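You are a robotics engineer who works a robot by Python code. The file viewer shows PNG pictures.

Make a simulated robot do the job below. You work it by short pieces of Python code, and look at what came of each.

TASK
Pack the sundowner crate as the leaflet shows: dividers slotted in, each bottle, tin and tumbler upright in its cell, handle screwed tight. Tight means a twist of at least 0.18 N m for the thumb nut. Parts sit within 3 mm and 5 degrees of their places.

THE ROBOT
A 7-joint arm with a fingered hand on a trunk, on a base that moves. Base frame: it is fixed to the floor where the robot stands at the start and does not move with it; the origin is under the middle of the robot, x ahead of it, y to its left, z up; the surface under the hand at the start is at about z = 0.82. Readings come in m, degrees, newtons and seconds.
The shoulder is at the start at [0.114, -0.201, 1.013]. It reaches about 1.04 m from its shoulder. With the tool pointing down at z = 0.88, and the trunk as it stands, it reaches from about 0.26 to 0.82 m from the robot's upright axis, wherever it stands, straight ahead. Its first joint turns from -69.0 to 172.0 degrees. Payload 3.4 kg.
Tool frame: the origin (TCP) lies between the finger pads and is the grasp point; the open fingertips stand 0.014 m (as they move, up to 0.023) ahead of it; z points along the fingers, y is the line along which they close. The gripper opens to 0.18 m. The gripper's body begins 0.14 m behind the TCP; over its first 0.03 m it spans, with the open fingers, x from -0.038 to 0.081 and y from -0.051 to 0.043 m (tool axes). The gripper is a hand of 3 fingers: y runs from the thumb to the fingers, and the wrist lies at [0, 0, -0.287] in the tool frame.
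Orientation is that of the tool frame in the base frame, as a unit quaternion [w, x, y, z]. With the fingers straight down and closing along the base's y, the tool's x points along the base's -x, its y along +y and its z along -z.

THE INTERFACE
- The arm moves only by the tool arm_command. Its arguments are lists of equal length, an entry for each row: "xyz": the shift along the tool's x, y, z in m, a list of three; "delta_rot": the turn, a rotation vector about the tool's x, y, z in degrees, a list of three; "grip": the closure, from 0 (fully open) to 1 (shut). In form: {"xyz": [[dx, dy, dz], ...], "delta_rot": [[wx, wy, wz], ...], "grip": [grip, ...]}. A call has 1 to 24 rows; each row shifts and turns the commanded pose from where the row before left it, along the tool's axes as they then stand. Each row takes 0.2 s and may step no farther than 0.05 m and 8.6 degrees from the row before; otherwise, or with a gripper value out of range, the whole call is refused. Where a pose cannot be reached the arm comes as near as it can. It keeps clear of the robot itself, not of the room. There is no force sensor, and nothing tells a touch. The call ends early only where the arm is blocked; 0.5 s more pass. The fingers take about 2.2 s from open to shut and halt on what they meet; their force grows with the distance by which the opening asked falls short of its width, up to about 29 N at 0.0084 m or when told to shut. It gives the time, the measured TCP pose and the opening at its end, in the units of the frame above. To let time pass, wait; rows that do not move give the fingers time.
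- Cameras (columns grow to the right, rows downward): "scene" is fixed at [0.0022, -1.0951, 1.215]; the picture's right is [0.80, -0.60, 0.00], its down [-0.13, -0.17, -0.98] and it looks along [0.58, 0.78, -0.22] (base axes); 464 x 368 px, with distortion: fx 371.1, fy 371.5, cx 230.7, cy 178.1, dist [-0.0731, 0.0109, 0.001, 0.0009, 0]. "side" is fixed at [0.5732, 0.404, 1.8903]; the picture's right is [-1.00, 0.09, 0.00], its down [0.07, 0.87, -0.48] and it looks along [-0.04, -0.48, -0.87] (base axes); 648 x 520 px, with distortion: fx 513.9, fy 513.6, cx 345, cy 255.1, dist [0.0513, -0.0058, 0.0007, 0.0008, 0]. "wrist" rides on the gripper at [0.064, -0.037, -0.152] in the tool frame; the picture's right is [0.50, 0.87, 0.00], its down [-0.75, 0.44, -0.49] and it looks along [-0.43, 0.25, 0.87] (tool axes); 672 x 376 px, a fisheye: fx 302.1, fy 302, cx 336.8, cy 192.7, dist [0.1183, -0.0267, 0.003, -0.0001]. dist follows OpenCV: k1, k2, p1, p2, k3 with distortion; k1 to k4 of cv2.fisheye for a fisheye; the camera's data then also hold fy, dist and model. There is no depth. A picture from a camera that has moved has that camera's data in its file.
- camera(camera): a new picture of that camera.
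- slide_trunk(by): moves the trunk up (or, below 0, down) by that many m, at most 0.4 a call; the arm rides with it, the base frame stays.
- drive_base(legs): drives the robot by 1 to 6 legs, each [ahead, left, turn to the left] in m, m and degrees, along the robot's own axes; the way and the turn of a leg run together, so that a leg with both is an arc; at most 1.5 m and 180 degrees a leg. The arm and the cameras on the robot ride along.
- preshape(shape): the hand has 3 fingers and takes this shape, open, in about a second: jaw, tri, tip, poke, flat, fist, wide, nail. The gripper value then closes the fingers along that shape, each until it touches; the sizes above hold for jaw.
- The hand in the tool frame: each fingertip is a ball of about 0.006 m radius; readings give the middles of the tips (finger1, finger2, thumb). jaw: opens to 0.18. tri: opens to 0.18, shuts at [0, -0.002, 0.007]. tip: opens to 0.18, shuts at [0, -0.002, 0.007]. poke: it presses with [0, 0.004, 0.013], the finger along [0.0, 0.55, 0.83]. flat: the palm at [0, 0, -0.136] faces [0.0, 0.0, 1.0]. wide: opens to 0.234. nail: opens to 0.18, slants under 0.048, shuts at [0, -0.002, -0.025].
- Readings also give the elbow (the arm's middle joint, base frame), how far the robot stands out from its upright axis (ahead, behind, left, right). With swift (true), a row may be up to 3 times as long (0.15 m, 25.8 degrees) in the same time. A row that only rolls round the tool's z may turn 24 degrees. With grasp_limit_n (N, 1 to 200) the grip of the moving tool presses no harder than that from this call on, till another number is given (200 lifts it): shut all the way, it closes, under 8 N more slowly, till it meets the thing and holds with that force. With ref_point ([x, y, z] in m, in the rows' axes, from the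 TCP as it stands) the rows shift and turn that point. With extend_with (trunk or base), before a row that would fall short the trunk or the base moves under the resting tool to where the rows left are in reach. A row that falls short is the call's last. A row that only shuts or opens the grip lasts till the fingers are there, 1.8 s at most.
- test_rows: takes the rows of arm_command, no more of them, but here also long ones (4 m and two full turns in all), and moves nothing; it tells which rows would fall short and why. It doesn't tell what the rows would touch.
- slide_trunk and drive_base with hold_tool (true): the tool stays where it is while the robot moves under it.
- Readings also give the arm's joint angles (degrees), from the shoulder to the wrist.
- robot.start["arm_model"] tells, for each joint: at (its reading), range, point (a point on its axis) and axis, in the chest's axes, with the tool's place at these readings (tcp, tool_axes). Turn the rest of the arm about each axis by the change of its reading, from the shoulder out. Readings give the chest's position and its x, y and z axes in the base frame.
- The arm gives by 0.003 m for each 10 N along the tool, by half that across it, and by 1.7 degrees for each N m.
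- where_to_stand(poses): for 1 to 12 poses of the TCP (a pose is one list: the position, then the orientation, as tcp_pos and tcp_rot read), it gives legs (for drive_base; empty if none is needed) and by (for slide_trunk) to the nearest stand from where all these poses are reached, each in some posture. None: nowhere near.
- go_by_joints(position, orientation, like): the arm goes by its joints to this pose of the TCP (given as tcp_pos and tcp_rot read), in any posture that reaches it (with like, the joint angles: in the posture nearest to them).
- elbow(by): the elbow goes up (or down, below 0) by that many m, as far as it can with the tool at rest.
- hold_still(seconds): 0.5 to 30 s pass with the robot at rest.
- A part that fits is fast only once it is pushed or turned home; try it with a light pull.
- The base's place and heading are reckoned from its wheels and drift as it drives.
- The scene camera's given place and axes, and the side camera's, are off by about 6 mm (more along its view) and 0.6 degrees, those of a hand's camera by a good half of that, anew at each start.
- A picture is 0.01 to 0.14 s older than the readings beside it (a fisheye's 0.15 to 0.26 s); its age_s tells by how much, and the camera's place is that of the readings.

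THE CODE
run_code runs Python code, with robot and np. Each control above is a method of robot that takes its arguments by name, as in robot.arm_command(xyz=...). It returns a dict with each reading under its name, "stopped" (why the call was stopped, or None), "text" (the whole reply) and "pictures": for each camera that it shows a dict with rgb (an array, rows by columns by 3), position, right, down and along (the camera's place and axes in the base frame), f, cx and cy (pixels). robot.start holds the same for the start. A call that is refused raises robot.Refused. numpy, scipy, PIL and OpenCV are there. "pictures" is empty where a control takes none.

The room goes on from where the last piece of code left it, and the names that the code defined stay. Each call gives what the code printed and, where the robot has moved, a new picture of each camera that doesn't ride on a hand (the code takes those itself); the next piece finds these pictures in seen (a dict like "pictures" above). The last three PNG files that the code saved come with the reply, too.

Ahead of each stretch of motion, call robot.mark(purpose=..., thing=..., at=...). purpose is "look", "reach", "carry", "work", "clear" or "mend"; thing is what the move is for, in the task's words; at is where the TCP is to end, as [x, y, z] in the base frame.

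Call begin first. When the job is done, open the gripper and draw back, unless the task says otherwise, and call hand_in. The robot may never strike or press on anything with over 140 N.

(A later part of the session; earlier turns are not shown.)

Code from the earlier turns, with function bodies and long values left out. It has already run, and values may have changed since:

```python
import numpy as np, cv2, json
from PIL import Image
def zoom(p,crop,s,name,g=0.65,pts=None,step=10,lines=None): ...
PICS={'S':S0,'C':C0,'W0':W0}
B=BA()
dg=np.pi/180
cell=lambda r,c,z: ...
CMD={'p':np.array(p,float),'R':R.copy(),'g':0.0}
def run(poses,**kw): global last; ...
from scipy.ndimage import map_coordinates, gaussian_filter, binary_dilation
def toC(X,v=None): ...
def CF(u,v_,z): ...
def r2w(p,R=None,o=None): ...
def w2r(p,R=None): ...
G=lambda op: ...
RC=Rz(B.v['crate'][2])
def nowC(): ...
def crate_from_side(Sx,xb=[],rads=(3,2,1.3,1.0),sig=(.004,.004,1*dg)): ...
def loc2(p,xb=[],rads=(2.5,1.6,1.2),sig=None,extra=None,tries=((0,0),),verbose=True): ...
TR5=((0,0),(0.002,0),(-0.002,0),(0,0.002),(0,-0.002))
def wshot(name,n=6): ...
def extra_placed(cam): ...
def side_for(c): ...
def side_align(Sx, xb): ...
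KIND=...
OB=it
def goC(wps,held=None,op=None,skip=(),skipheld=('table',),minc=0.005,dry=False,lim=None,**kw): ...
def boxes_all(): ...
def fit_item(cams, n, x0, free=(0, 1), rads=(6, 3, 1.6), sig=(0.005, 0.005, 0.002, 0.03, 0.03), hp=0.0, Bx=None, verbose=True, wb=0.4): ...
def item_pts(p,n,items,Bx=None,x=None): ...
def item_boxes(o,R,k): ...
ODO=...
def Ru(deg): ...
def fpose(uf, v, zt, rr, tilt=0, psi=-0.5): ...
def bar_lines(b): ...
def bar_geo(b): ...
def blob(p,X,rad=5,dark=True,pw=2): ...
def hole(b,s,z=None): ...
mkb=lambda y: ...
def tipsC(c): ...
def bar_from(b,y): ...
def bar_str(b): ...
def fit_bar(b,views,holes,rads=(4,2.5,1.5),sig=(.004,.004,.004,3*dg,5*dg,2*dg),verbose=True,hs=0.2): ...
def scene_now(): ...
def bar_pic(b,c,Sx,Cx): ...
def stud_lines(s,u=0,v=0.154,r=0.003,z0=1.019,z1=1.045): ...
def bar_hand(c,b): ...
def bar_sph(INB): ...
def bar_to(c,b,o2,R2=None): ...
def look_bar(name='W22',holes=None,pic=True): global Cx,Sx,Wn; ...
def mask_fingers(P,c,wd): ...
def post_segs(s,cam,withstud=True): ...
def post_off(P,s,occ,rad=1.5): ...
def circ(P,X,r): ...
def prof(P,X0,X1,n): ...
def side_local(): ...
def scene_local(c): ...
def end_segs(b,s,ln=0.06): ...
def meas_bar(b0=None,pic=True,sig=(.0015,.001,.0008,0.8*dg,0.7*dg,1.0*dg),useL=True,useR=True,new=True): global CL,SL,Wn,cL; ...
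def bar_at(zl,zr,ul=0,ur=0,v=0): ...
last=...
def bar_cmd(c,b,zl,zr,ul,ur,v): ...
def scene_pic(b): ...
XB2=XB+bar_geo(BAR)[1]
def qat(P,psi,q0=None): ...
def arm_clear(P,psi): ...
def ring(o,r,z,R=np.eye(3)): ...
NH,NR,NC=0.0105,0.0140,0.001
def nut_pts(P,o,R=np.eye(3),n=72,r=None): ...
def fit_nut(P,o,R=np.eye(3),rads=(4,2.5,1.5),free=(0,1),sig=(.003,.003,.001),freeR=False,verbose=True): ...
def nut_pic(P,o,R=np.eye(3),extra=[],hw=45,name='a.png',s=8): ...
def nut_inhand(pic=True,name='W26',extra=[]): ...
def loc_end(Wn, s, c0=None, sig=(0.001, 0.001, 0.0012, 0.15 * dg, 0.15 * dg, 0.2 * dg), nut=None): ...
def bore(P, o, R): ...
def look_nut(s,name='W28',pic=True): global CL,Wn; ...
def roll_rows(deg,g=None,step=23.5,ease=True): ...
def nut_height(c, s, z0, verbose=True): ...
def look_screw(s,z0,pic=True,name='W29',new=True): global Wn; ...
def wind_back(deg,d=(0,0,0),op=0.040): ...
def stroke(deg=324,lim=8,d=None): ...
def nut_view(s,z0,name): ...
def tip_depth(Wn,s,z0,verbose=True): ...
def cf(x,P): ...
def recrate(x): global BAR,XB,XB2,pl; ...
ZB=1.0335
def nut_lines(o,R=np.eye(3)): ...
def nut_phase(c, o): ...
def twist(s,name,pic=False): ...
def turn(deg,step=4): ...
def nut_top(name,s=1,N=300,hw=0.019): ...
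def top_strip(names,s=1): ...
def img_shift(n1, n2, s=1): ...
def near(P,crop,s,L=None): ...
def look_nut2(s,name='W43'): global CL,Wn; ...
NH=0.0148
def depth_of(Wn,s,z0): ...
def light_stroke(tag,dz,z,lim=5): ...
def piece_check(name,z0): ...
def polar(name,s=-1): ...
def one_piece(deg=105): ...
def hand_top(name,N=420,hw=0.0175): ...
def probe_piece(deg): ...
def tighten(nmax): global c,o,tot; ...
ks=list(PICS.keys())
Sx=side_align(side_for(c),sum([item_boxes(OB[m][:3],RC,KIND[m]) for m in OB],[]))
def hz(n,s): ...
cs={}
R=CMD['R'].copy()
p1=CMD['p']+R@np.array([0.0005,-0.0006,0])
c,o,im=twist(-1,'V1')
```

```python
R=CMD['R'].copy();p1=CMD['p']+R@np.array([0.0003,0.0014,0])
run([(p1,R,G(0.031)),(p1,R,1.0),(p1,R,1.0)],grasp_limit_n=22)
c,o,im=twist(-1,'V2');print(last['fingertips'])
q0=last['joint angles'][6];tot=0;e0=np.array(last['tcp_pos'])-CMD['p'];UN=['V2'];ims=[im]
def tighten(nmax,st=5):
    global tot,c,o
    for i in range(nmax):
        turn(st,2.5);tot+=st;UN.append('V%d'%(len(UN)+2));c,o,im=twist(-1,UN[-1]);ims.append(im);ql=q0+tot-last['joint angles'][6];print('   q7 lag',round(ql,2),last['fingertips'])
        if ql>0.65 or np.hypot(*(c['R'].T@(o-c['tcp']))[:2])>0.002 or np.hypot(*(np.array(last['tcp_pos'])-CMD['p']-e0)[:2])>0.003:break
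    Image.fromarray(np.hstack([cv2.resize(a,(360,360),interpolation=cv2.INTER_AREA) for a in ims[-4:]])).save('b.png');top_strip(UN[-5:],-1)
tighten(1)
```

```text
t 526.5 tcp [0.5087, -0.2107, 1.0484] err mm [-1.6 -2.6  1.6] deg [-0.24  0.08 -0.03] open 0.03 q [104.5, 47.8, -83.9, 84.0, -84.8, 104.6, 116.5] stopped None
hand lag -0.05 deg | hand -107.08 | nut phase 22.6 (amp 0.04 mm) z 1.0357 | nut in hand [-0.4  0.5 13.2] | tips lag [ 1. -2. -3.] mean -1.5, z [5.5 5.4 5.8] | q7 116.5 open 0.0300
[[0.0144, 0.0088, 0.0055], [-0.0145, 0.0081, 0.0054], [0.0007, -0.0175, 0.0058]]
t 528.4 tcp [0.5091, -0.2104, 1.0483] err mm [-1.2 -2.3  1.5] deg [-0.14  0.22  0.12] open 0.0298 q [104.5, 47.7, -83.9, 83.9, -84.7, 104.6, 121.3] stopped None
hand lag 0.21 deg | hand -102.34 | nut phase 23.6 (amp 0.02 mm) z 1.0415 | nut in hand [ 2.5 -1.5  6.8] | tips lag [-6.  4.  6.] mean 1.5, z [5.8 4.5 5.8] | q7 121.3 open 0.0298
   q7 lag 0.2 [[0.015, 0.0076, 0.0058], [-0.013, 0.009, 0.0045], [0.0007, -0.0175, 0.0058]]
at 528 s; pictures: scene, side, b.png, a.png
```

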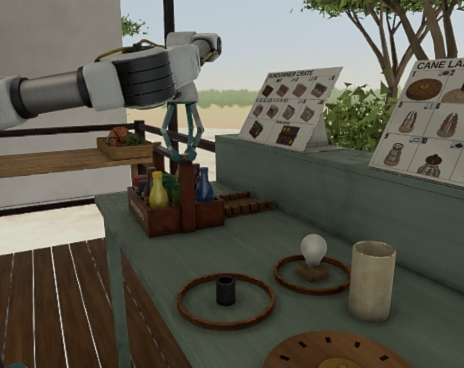

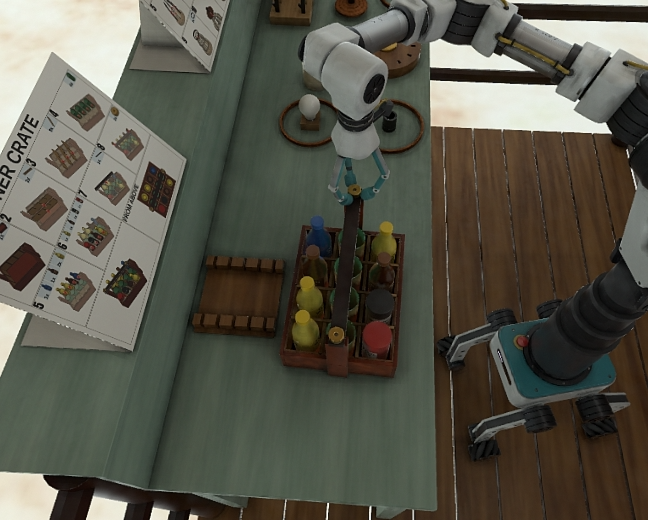

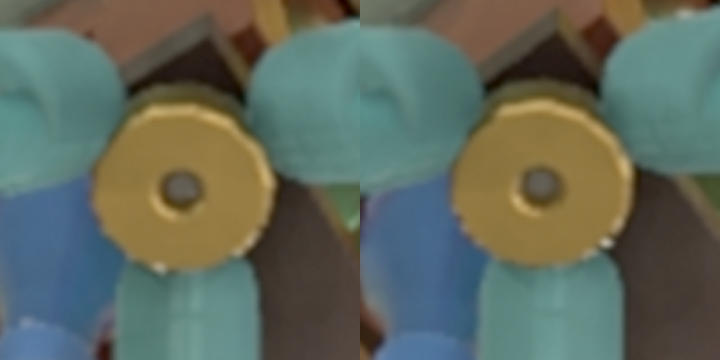

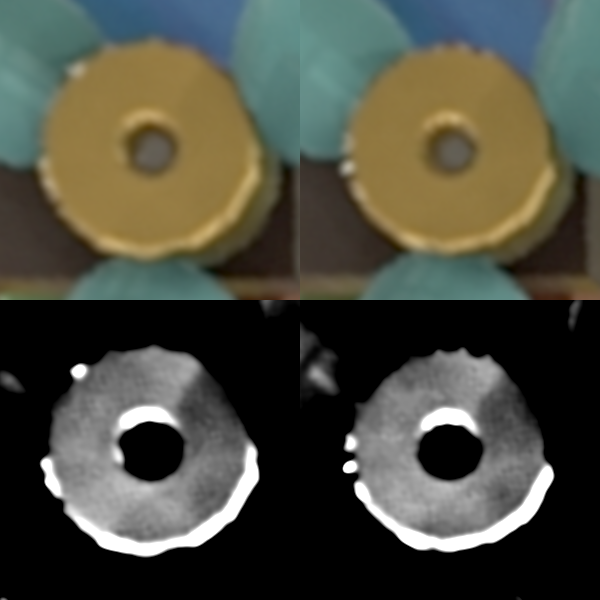

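```python
def tighten(nmax,st=5):
    global tot,c,o
    for i in range(nmax):
        turn(st,2.5);tot+=st;UN.append('V%d'%(len(UN)+2));c,o,im=twist(-1,UN[-1]);ims.append(im);ql=q0+tot-last['joint angles'][6];tp=np.array(last['fingertips']);print('   q7 lag',round(ql,2),last['fingertips'])
        if ql>0.65 or last['opening']<0.0265 or min(tp[0,1],tp[1,1])<0.0055 or np.hypot(*(np.array(last['tcp_pos'])-CMD['p']-e0)[:2])>0.003:break
    Image.fromarray(np.hstack([cv2.resize(a,(360,360),interpolation=cv2.INTER_AREA) for a in ims[-4:]])).save('b.png');top_strip(UN[-5:],-1)
tighten(3)
```

```text
t 529.5 tcp [0.5092, -0.2102, 1.0485] err mm [-1.1 -2.1  1.7] deg [-0.23 -0.01  0.06] open 0.0299 q [104.6, 47.8, -83.9, 84.2, -84.8, 104.5, 126.4] stopped None
hand lag 0.23 deg | hand -97.36 | nut phase 11.2 (amp 0.02 mm) z 1.0347 | nut in hand [ 0.1 -0.  13.4] | tips lag [ 4.  5. -2.] mean 2.4, z [5.7 4.5 5.8] | q7 126.4 open 0.0299
   q7 lag 0.1 [[0.0146, 0.0069, 0.0057], [-0.013, 0.009, 0.0045], [0.0007, -0.0175, 0.0058]]
t 530.4 tcp [0.5101, -0.2091, 1.047] err mm [-0.2 -1.   0.2] deg [0.   0.   0.36] open 0.0299 q [104.5, 47.9, -83.8, 84.1, -84.7, 104.4, 130.9] stopped None
hand lag 0.94 deg | hand -93.07 | nut phase 14.4 (amp 0.02 mm) z 1.0349 | nut in hand [ 0.4 -0.3 12.7] | tips lag [ 7.  7. -1.] mean 4.3, z [5.  4.6 5.8] | q7 130.9 open 0.0299
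   q7 lag 0.6 [[0.0158, 0.0062, 0.005], [-0.012, 0.009, 0.0046], [0.0007, -0.0175, 0.0058]]
t 531.4 tcp [0.51, -0.2091, 1.0471] err mm [-0.3 -1.   0.3] deg [-0.12 -0.34  0.66] open 0.0299 q [104.5, 48.0, -83.8, 84.4, -84.8, 104.3, 135.9] stopped None
hand lag 1.04 deg | hand -88.17 | nut phase 3.9 (amp 0.02 mm) z 1.0348 | nut in hand [ 0.3 -0.4 12.7] | tips lag [ 6.  6. -1.] mean 3.9, z [6.2 4.6 5.8] | q7 135.9 open 0.0299
   q7 lag 0.6 [[0.015, 0.006, 0.0062], [-0.0119, 0.0086, 0.0046], [0.0007, -0.0175, 0.0058]]
at 531 s; pictures: scene, side, b.png, a.png
```

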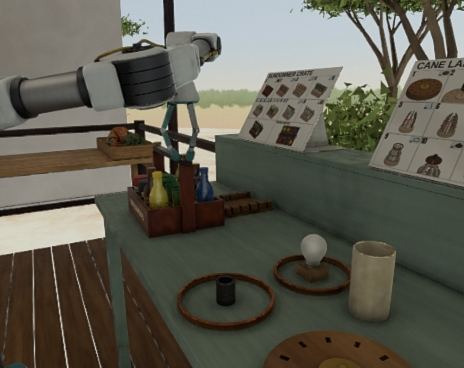

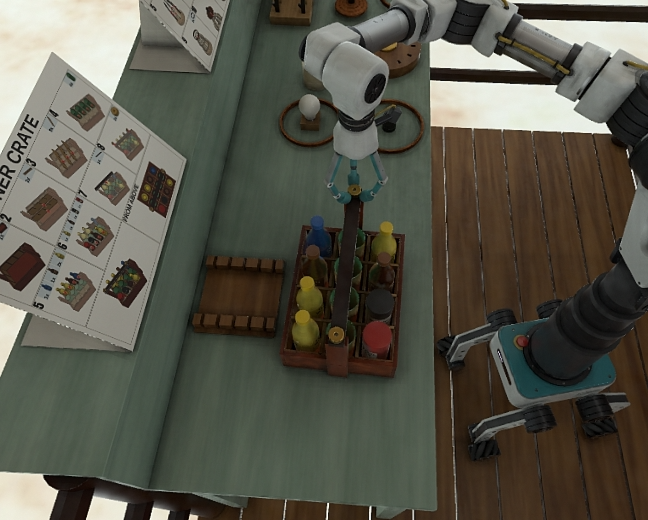

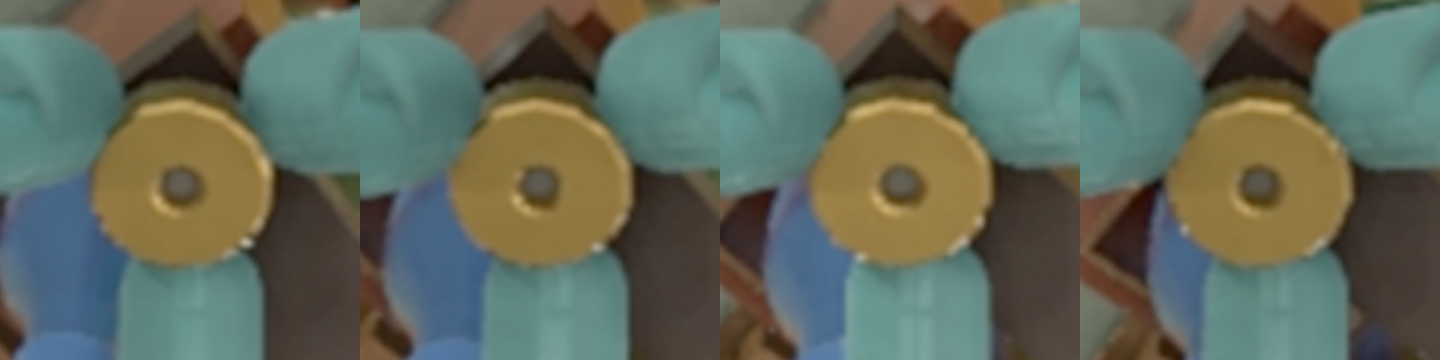

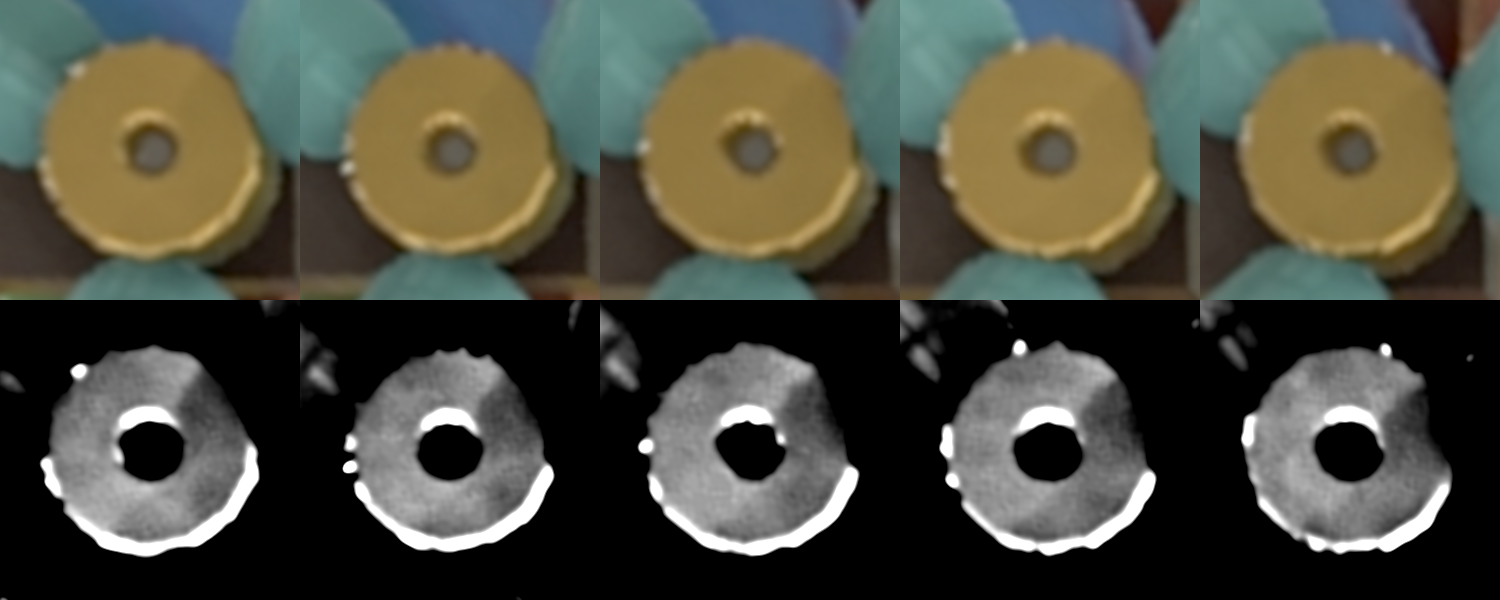

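```python
nl=UN[-1];qb=last['joint angles'][6]
robot.mark(purpose='clear',thing='thumb nut',at=[round(float(x),4) for x in CMD['p']+[0,0,0.002]])
run([(CMD['p']+[0,0,0.002],CMD['R'],G(0.042))]*2)
c,o,im=twist(-1,'X0');print('q7 spring-back',last['joint angles'][6]-qb)
img_shift(nl,'X0',-1);top_strip(['V2','V4',nl,'X0'],-1)
Sx=side_align(side_for(c),sum([item_boxes(OB[m][:3],RC,KIND[m]) for m in OB],[]));x=crate_from_side(Sx)
```

```text
t 532.4 tcp [0.5102, -0.2104, 1.05] err mm [-0.1 -2.3  1.2] deg [ 0.11 -0.35  0.2 ] open 0.0404 q [104.8, 47.8, -83.8, 84.2, -84.8, 104.6, 136.4] stopped None
hand lag 0.31 deg | hand -87.44 | nut phase 15.6 (amp 0.04 mm) z 1.0348 | nut in hand [-0.2 -0.4 15.6] | tips lag [ 4.  4. -1.] mean 2.1, z [7.3 7.6 5.6] | q7 136.4 open 0.0404
q7 spring-back 0.5
V6 -> X0 n 218 shift mm [-0.63 -0.13  2.53] turn deg [-0.142 -0.364 -0.682] median px 0.44
side nudge mm [ 0.8 -0.9] 0.26 428
side: n 562 rms 0.36 crate shift u,v mm [ 0.03 -0.1 ] yaw -0.0
at 532 s; pictures: scene, side, a.png
```

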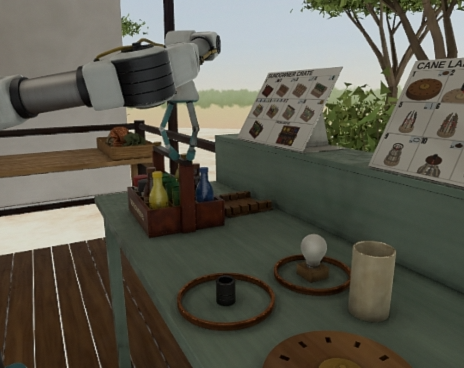

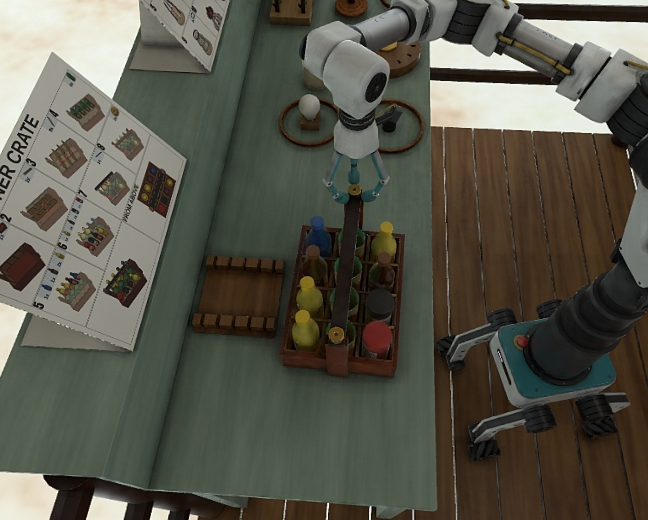

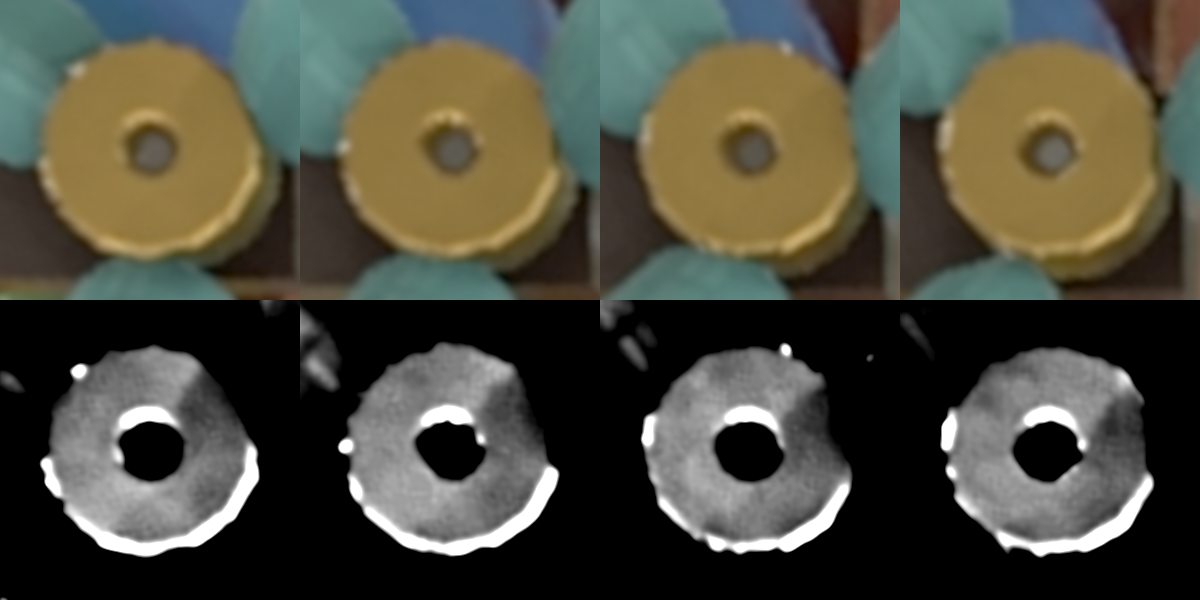

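```python
def seam(name,s,guess=None):
    im,rr=nut_top(name,s);g=im[...,:2].mean(-1);N=300;a=np.arange(0,360,1.0);r=np.linspace(0.0058,0.0105,12)/0.019*149.5
    # angle clockwise from the picture's top
    X=149.5+r[:,None]*np.sin(a*dg);Y=149.5-r[:,None]*np.cos(a*dg);p=map_coordinates(g,[Y,X],order=1).mean(0);p=p/np.median(p)
    from scipy.ndimage import gaussian_filter1d
    d=gaussian_filter1d(p,4,order=1,mode='wrap')
    m=np.ones(360,bool) if guess is None else np.abs((a-guess+180)%360-180)<40
    i=np.argmin(np.where(m,d,1));y0,y1,y2=d[i-1],d[i],d[(i+1)%360];return (a[i]+0.5*(y0-y2)/(y0-2*y1+y2)+180)%360-180,d[i]*1e3,p
PR={}
for n in ['U0','U1','U2','U3','U4','U5','V0','V1','V2','V3','V4','V5','V6','X0']:
    a_,d_,PR[n]=seam(n,-1,25);print(n,round(a_,1),round(d_,1))
for n in ['T0','T1','T2','T3','T4','T5','T6','T7','T8','T9','T10']:
    a_,d_,PR[n]=seam(n,1);print(n,round(a_,1),round(d_,1))
top_strip(['U5','V0','V1','V2','X0'],-1)
```

```text
U0 -7.6 -1.3
U1 -2.6 -4.8
U2 0.3 -5.2
U3 7.7 -4.4
U4 13.1 -5.1
U5 21.1 -5.8
V0 65.1 -0.6
V1 28.1 -1.2
V2 31.6 -5.3
V3 34.2 -4.9
V4 35.5 -4.9
V5 39.1 -4.9
V6 45.4 -5.0
X0 55.1 -4.3
T0 -7.6 -1.3
T1 115.3 -4.0
T2 117.9 -4.8
T3 120.1 -3.7
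T4 131.3 -4.3
T5 151.2 -2.7
T6 139.4 -5.2
T7 142.2 -5.6
T8 147.7 -6.5
T9 155.5 -5.2
T10 45.0 -1.2
at 532 s; pictures: a.png
```

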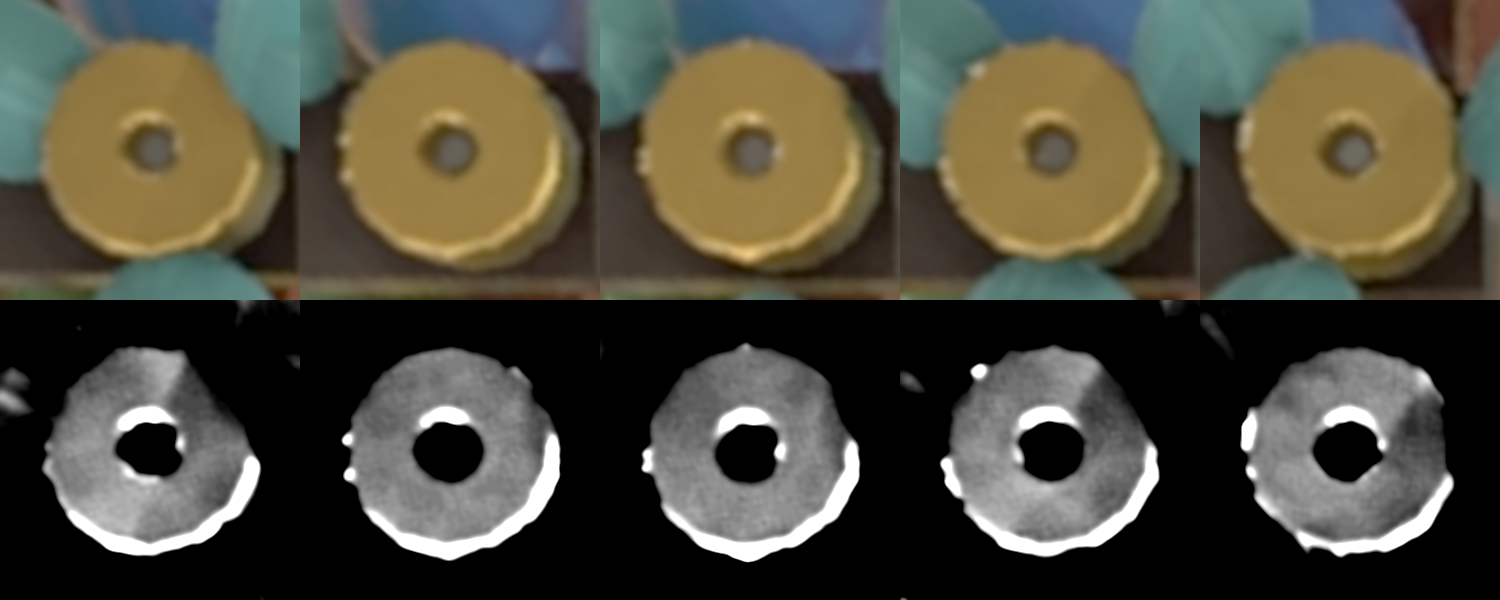

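```python
print(nowC(),ODO,list(OB.keys()),KIND)
```

```text
[-0.002  -0.1502  1.0488] [-0.0028  0.0002  0.0014] ['tLf', 'tLn', 'tRf', 'tRn', 'red', 'black', 'yL', 'yRf', 'yRn', 'brL', 'brR', 'blue'] {'tLf': 'tum', 'tLn': 'tum', 'tRf': 'tum', 'tRn': 'tum', 'red': 'tin', 'black': 'tin', 'yL': 'bot', 'yRf': 'bot', 'yRn': 'bot', 'brL': 'bot', 'brR': 'bot', 'blue': 'bot'}
at 532 s; pictures: none, as the robot has not moved
```

```python
R=r2w(CMD['p'],CMD['R'])[1]
pe=CF(-0.09,-0.17,1.20)
robot.mark(purpose='clear',thing='thumb nut',at=[round(float(x),4) for x in w2r(pe)])
goC([(CF(-0.002,-0.151,1.11),R,G(0.06)),(pe,R,0.0)],skip=('bar','stud'),vend=0.015)
Wn=wshot('F0');c=loc2(Wn,XB2,tries=TR5,extra=extra_placed,sig=(.002,.002,.002,.35*dg,.35*dg,1.0*dg))
Image.fromarray(np.clip(Wn['rgb'],0,255).astype(np.uint8)).resize((1344,752),Image.LANCZOS).save('a.png')
print(last['opening'])
```

```text
10 rows; clearance mm: [('hand-post', 24, 'row0'), ('hand-yL', 58, 'row0'), ('hand-blue', 61, 'row0'), ('hand-brR', 102, 'row0'), ('hand-tRf', 104, 'row0')]
t 535.1 tcp [0.4194, -0.2127, 1.2016] err mm [-0.7 -1.8  1.6] deg [ 0.11 -0.35  0.2 ] open 0.1594 q [134.9, 49.2, -104.8, 90.2, -63.9, 106.7, 140.3] stopped None
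loc n 223 score 160 rms 0.31 e(crate) mm [ 1.  -1.6 -0.5] deg [-0.09 -0.21 -0.01]
0.1594
at 535 s; pictures: scene, side, a.png
```

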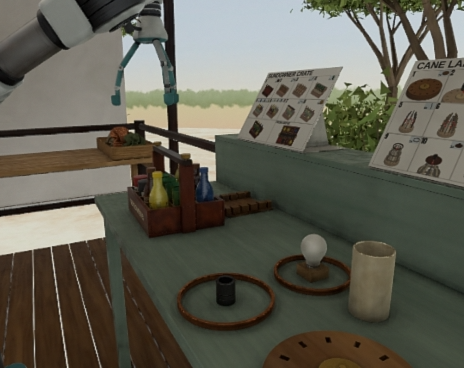

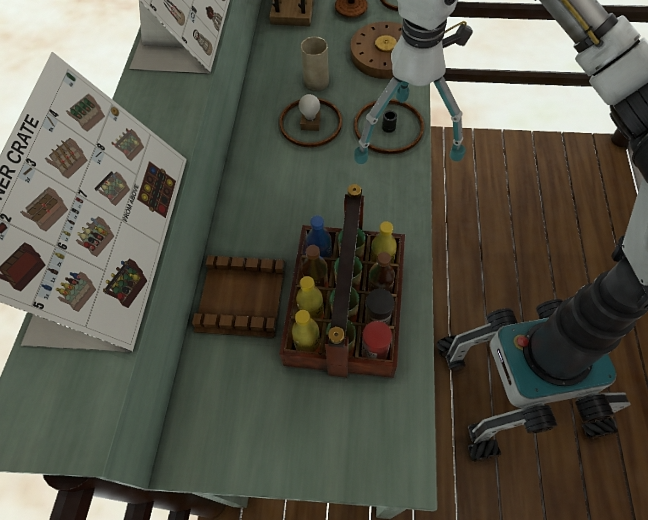

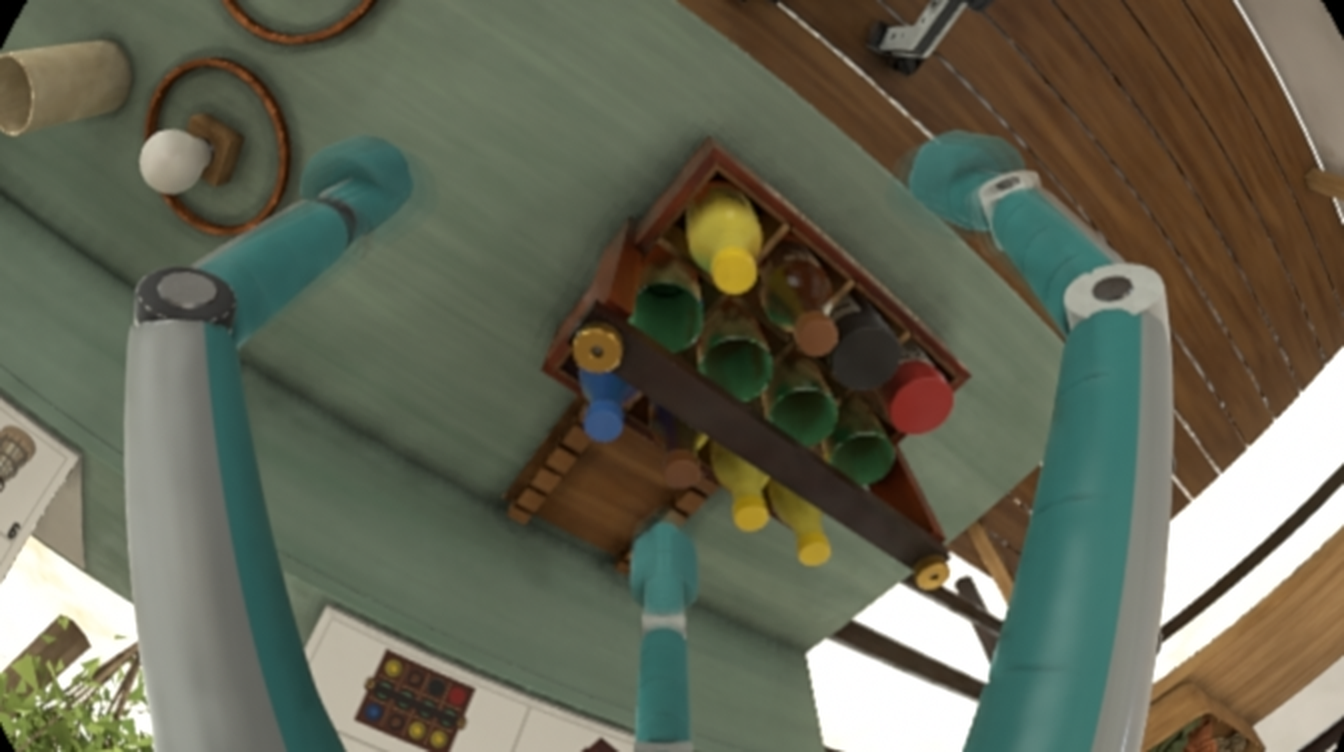

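```python
Wn=wshot('F1');c=loc2(Wn,XB2,tries=TR5,extra=extra_placed,sig=(.002,.002,.002,.35*dg,.35*dg,1.0*dg))
xb=sum([item_boxes(OB[m][:3],RC,KIND[m]) for m in OB],[]);Sx=side_align(side_for(c),xb);crate_from_side(Sx)
L=[];Lw=[];FIN={}
for n in OB:
    print(n,'stored',toC(OB[n][:3]).round(4))
    try:
        FIN[n]=fit_item([Sx,c],n,OB[n],free=(0,1),rads=(3,2,1.4),sig=(.004,.004,.0005,1,1),hp=0.1)
        L+=item_pts(Sx,n,OB,boxes_all(),FIN[n]);Lw+=item_pts(c,n,OB,boxes_all(),FIN[n])
    except Exception as e: print('ERR',e)
zoom(Sx,(270,175,420,385),6,'b.png',step=0);zoom(c,(250,55,500,305),5,'a.png',step=0,lines=Lw)
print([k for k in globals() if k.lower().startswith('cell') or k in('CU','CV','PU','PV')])
print(robot.hold_still.__doc__ if False else '')
```

```text
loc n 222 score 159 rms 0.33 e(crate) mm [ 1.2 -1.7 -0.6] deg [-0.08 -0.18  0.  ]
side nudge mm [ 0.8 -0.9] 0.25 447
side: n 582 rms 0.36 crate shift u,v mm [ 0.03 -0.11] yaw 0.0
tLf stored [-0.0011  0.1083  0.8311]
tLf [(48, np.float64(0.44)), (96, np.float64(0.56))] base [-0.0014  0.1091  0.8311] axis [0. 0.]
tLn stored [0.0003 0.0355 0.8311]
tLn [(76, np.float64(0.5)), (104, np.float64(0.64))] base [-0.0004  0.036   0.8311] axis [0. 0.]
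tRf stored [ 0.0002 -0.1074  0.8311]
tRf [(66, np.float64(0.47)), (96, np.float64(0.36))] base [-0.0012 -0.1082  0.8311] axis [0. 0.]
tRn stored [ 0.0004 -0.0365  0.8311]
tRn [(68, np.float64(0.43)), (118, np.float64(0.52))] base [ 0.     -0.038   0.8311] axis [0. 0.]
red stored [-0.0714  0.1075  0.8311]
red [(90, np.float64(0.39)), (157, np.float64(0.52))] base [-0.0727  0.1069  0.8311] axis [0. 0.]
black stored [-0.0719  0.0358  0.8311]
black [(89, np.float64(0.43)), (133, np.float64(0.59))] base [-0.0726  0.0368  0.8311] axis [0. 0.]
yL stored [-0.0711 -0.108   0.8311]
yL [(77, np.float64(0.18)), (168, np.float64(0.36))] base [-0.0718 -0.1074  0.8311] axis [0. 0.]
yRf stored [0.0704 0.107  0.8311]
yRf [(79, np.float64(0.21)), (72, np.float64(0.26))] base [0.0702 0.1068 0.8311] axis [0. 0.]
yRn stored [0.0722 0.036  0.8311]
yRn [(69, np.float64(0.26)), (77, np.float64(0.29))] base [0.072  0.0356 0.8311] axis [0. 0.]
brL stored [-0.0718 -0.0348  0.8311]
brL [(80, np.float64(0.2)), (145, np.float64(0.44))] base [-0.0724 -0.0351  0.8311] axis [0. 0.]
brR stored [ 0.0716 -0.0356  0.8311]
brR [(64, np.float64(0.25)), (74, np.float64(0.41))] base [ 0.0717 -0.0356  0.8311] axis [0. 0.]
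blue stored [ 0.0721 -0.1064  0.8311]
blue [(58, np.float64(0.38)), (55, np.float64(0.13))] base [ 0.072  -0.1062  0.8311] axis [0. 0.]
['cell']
at 535 s; pictures: b.png, a.png
```

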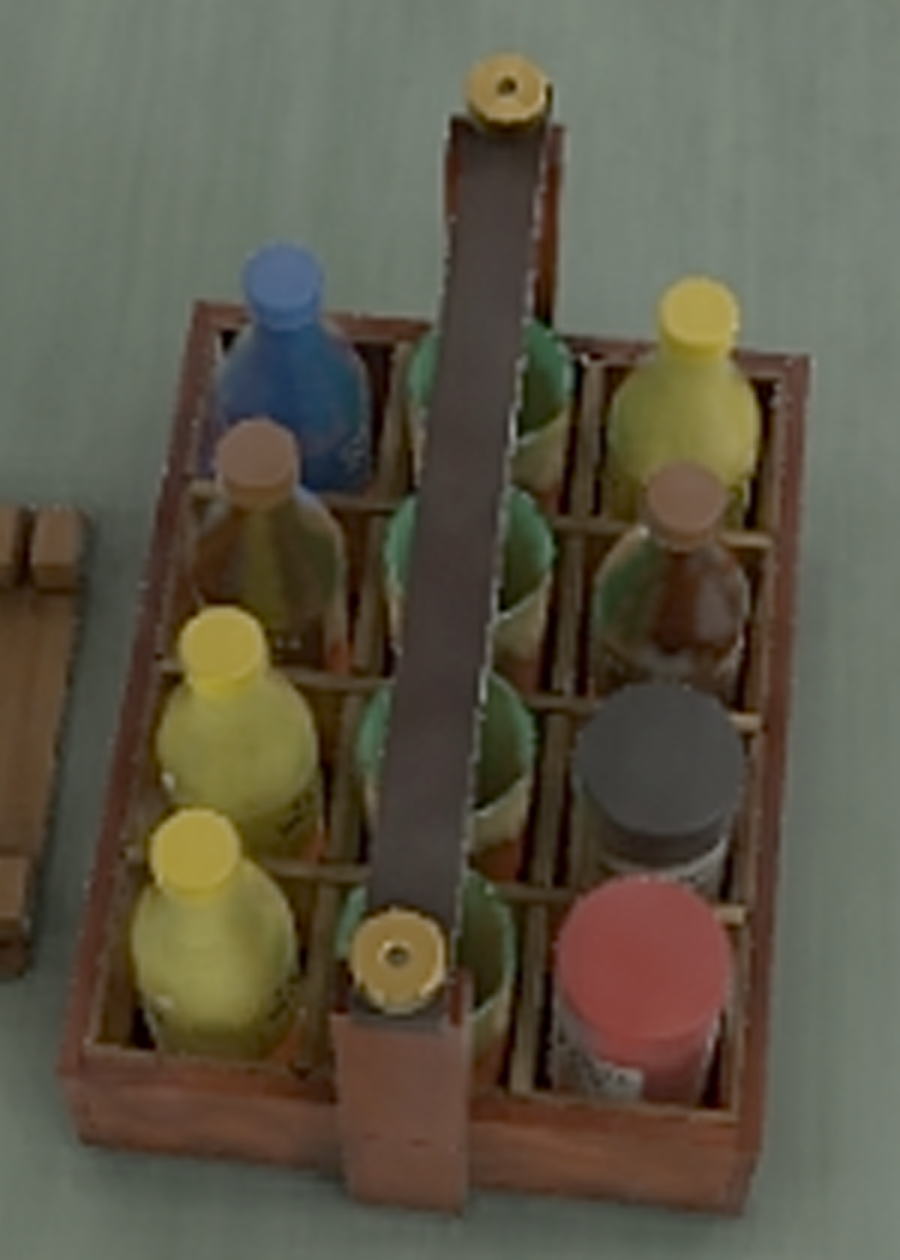

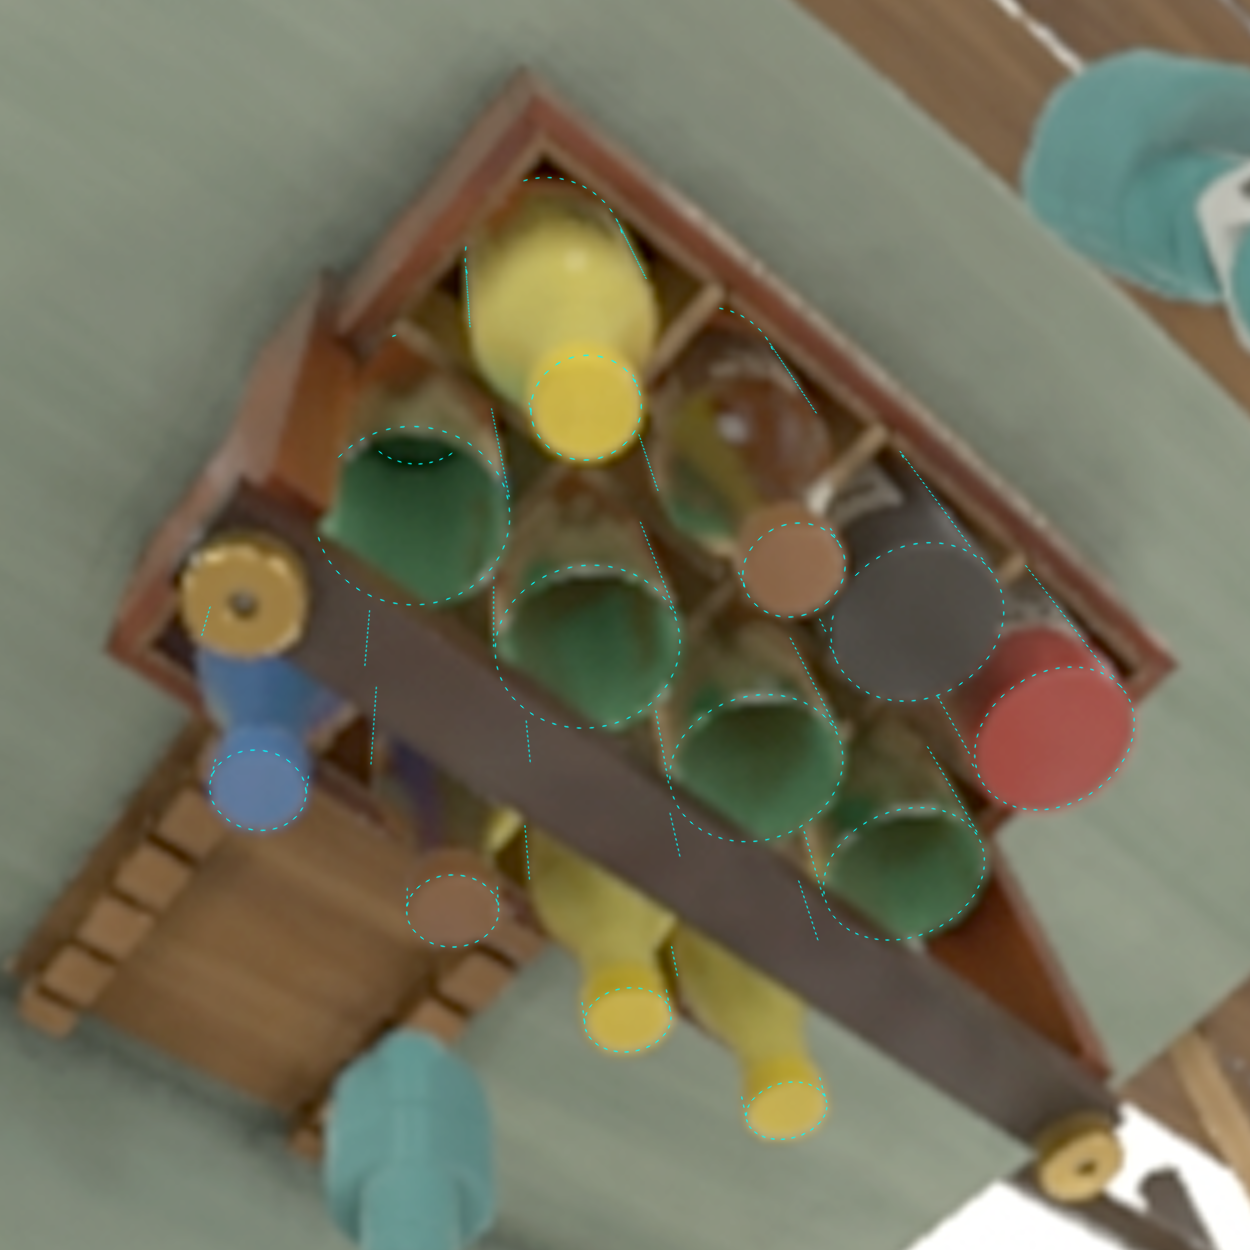

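```python
try:
    cs_=np.array([toC(cell(i,j))[:2] for i in (-1,0,1) for j in range(4)]);print(cs_.round(4).tolist())
except Exception as e: print('ERR',e)
for n,x in FIN.items():
    q=toC(x[:3])[:2];t=np.array([round(q[0]/0.0716)*0.0716,(round(q[1]/0.0716-0.5)+0.5)*0.0716]);print(n,((q-t)*1e3).round(1),round(np.linalg.norm(q-t)*1e3,1))
a=np.hstack([robot.start['pictures']['side']['rgb'],robot.camera(camera='side')['pictures']['side']['rgb']]);Image.fromarray(a.astype(np.uint8)).save('a.png')
r_=robot.camera(camera='scene');b=np.hstack([robot.start['pictures']['scene']['rgb'],r_['pictures']['scene']['rgb']]);Image.fromarray(b.astype(np.uint8)).resize((1392,552),Image.LANCZOS).save('b.png')
print(r_.get('opening'),r_.get('tcp_pos'))
```

```text
ERR <lambda>() missing 1 required positional argument: 'z'
tLf [-1.4  1.7] 2.2
tLn [-0.4  0.2] 0.5
tRf [-1.2 -0.8] 1.5
tRn [ 0.  -2.2] 2.2
red [-1.1 -0.5] 1.2
black [-1.  1.] 1.4
yL [-0.2 -0. ] 0.2
yRf [-1.4 -0.6] 1.5
yRn [ 0.4 -0.2] 0.5
brL [-0.8  0.7] 1.1
brR [0.1 0.2] 0.2
blue [0.4 1.2] 1.3
None None
at 535 s; pictures: a.png, b.png
```

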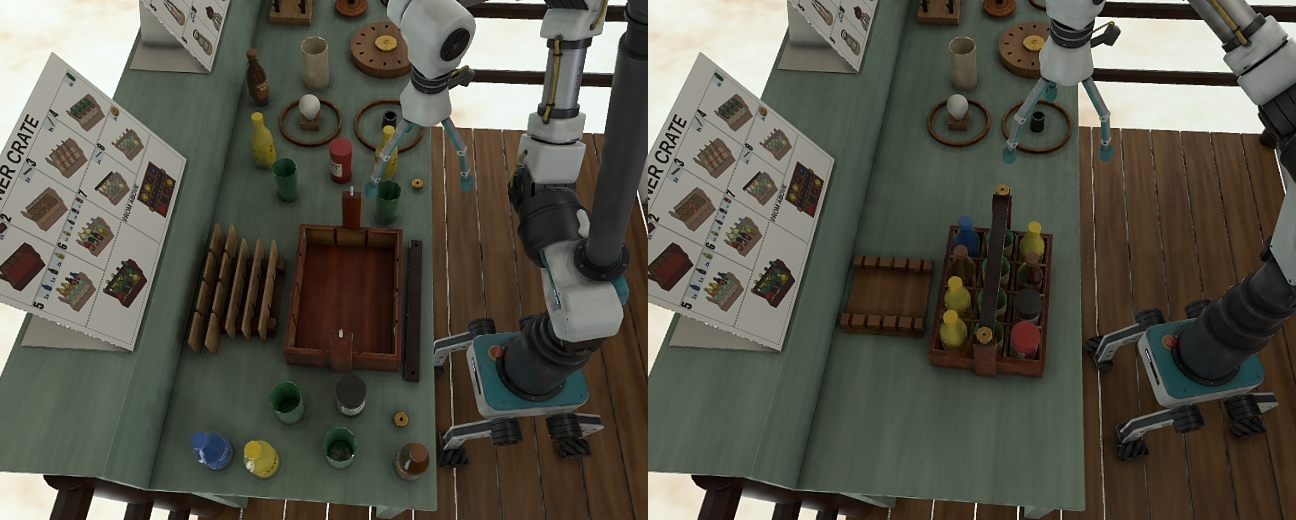

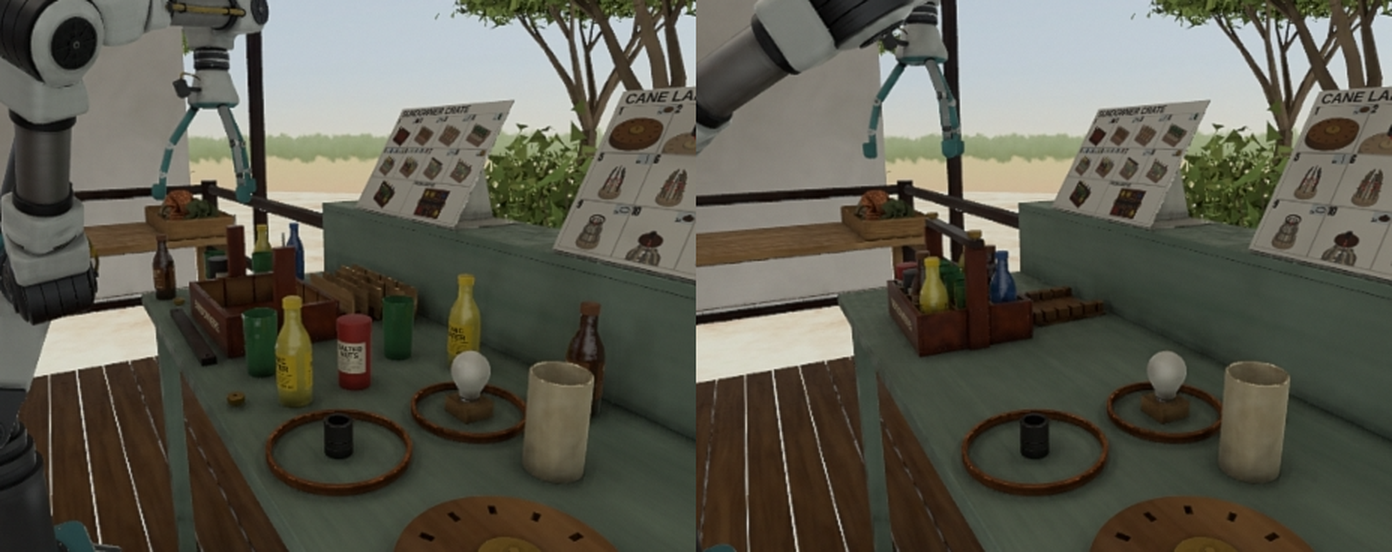

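```python
print({k:np.round(v,4).tolist() for k,v in B.v.items() if np.size(v)<14 and not k.startswith('d')})
```

```text
{'crate': [0.538, -0.0608, -0.1897], 'zt': [0.8224], 'stud': [0.1539, 0.2229], 'bar': [0.3861, -0.042, -0.1769, 0.012], 'nR': [0.3278, -0.3747, 0.8337], 'nL': [0.4499, 0.1991, 0.8337], 'brR': [0.7239, -0.7113, 0.9816], 'yRf': [0.7112, -0.4889, 0.9834], 'yRn': [0.4069, -0.4198, 0.9847], 'red': [0.5191, -0.4267, 0.9269], 'tRf': [0.6565, -0.3773, 0.9267], 'tRn': [0.4189, -0.2902, 0.9277], 'brL': [0.4472, 0.282, 0.9853], 'yL': [0.7195, 0.2542, 0.9872], 'blue': [0.8084, 0.2309, 0.9845], 'post': [0.0195, 0.1453, 0.1626, 0.1967], 'inn': [0.1051, 0.1409, 0.0087], 'eW0': [-0.0008, 0.0003, -0.0008, 0.0002, -0.0004, 0.0014], 'eW1': [0.0003, -0.0, -0.0008, 0.002, 0.0008, -0.0008], 'eW2': [0.0005, -0.001, 0.0005, 0.0004, 0.0003, -0.0015], 'eW3': [-0.0001, 0.0006, -0.0002, -0.0, 0.0009, 0.0008], 'lin': [0.0039, 0.0761, 0.0359, 0.0719, 0.006], 'pl': [0.1438, 0.1078, 0.067, 0.0058, 0.0727], 'odo1': [-0.0004, 0.0007, 0.0014], 'sw': [0.0078], 'eW4': [-0.0002, 0.0003, -0.0, 0.0004, -0.0012, 0.0003], 'eW5': [0.0002, -0.0003, 0.0026, -0.0012, 0.0022, -0.0], 'rb': [0.0064]}
at 535 s; pictures: none, as the robot has not moved
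```

Request:
hand_in()

```text
Handed in.
```

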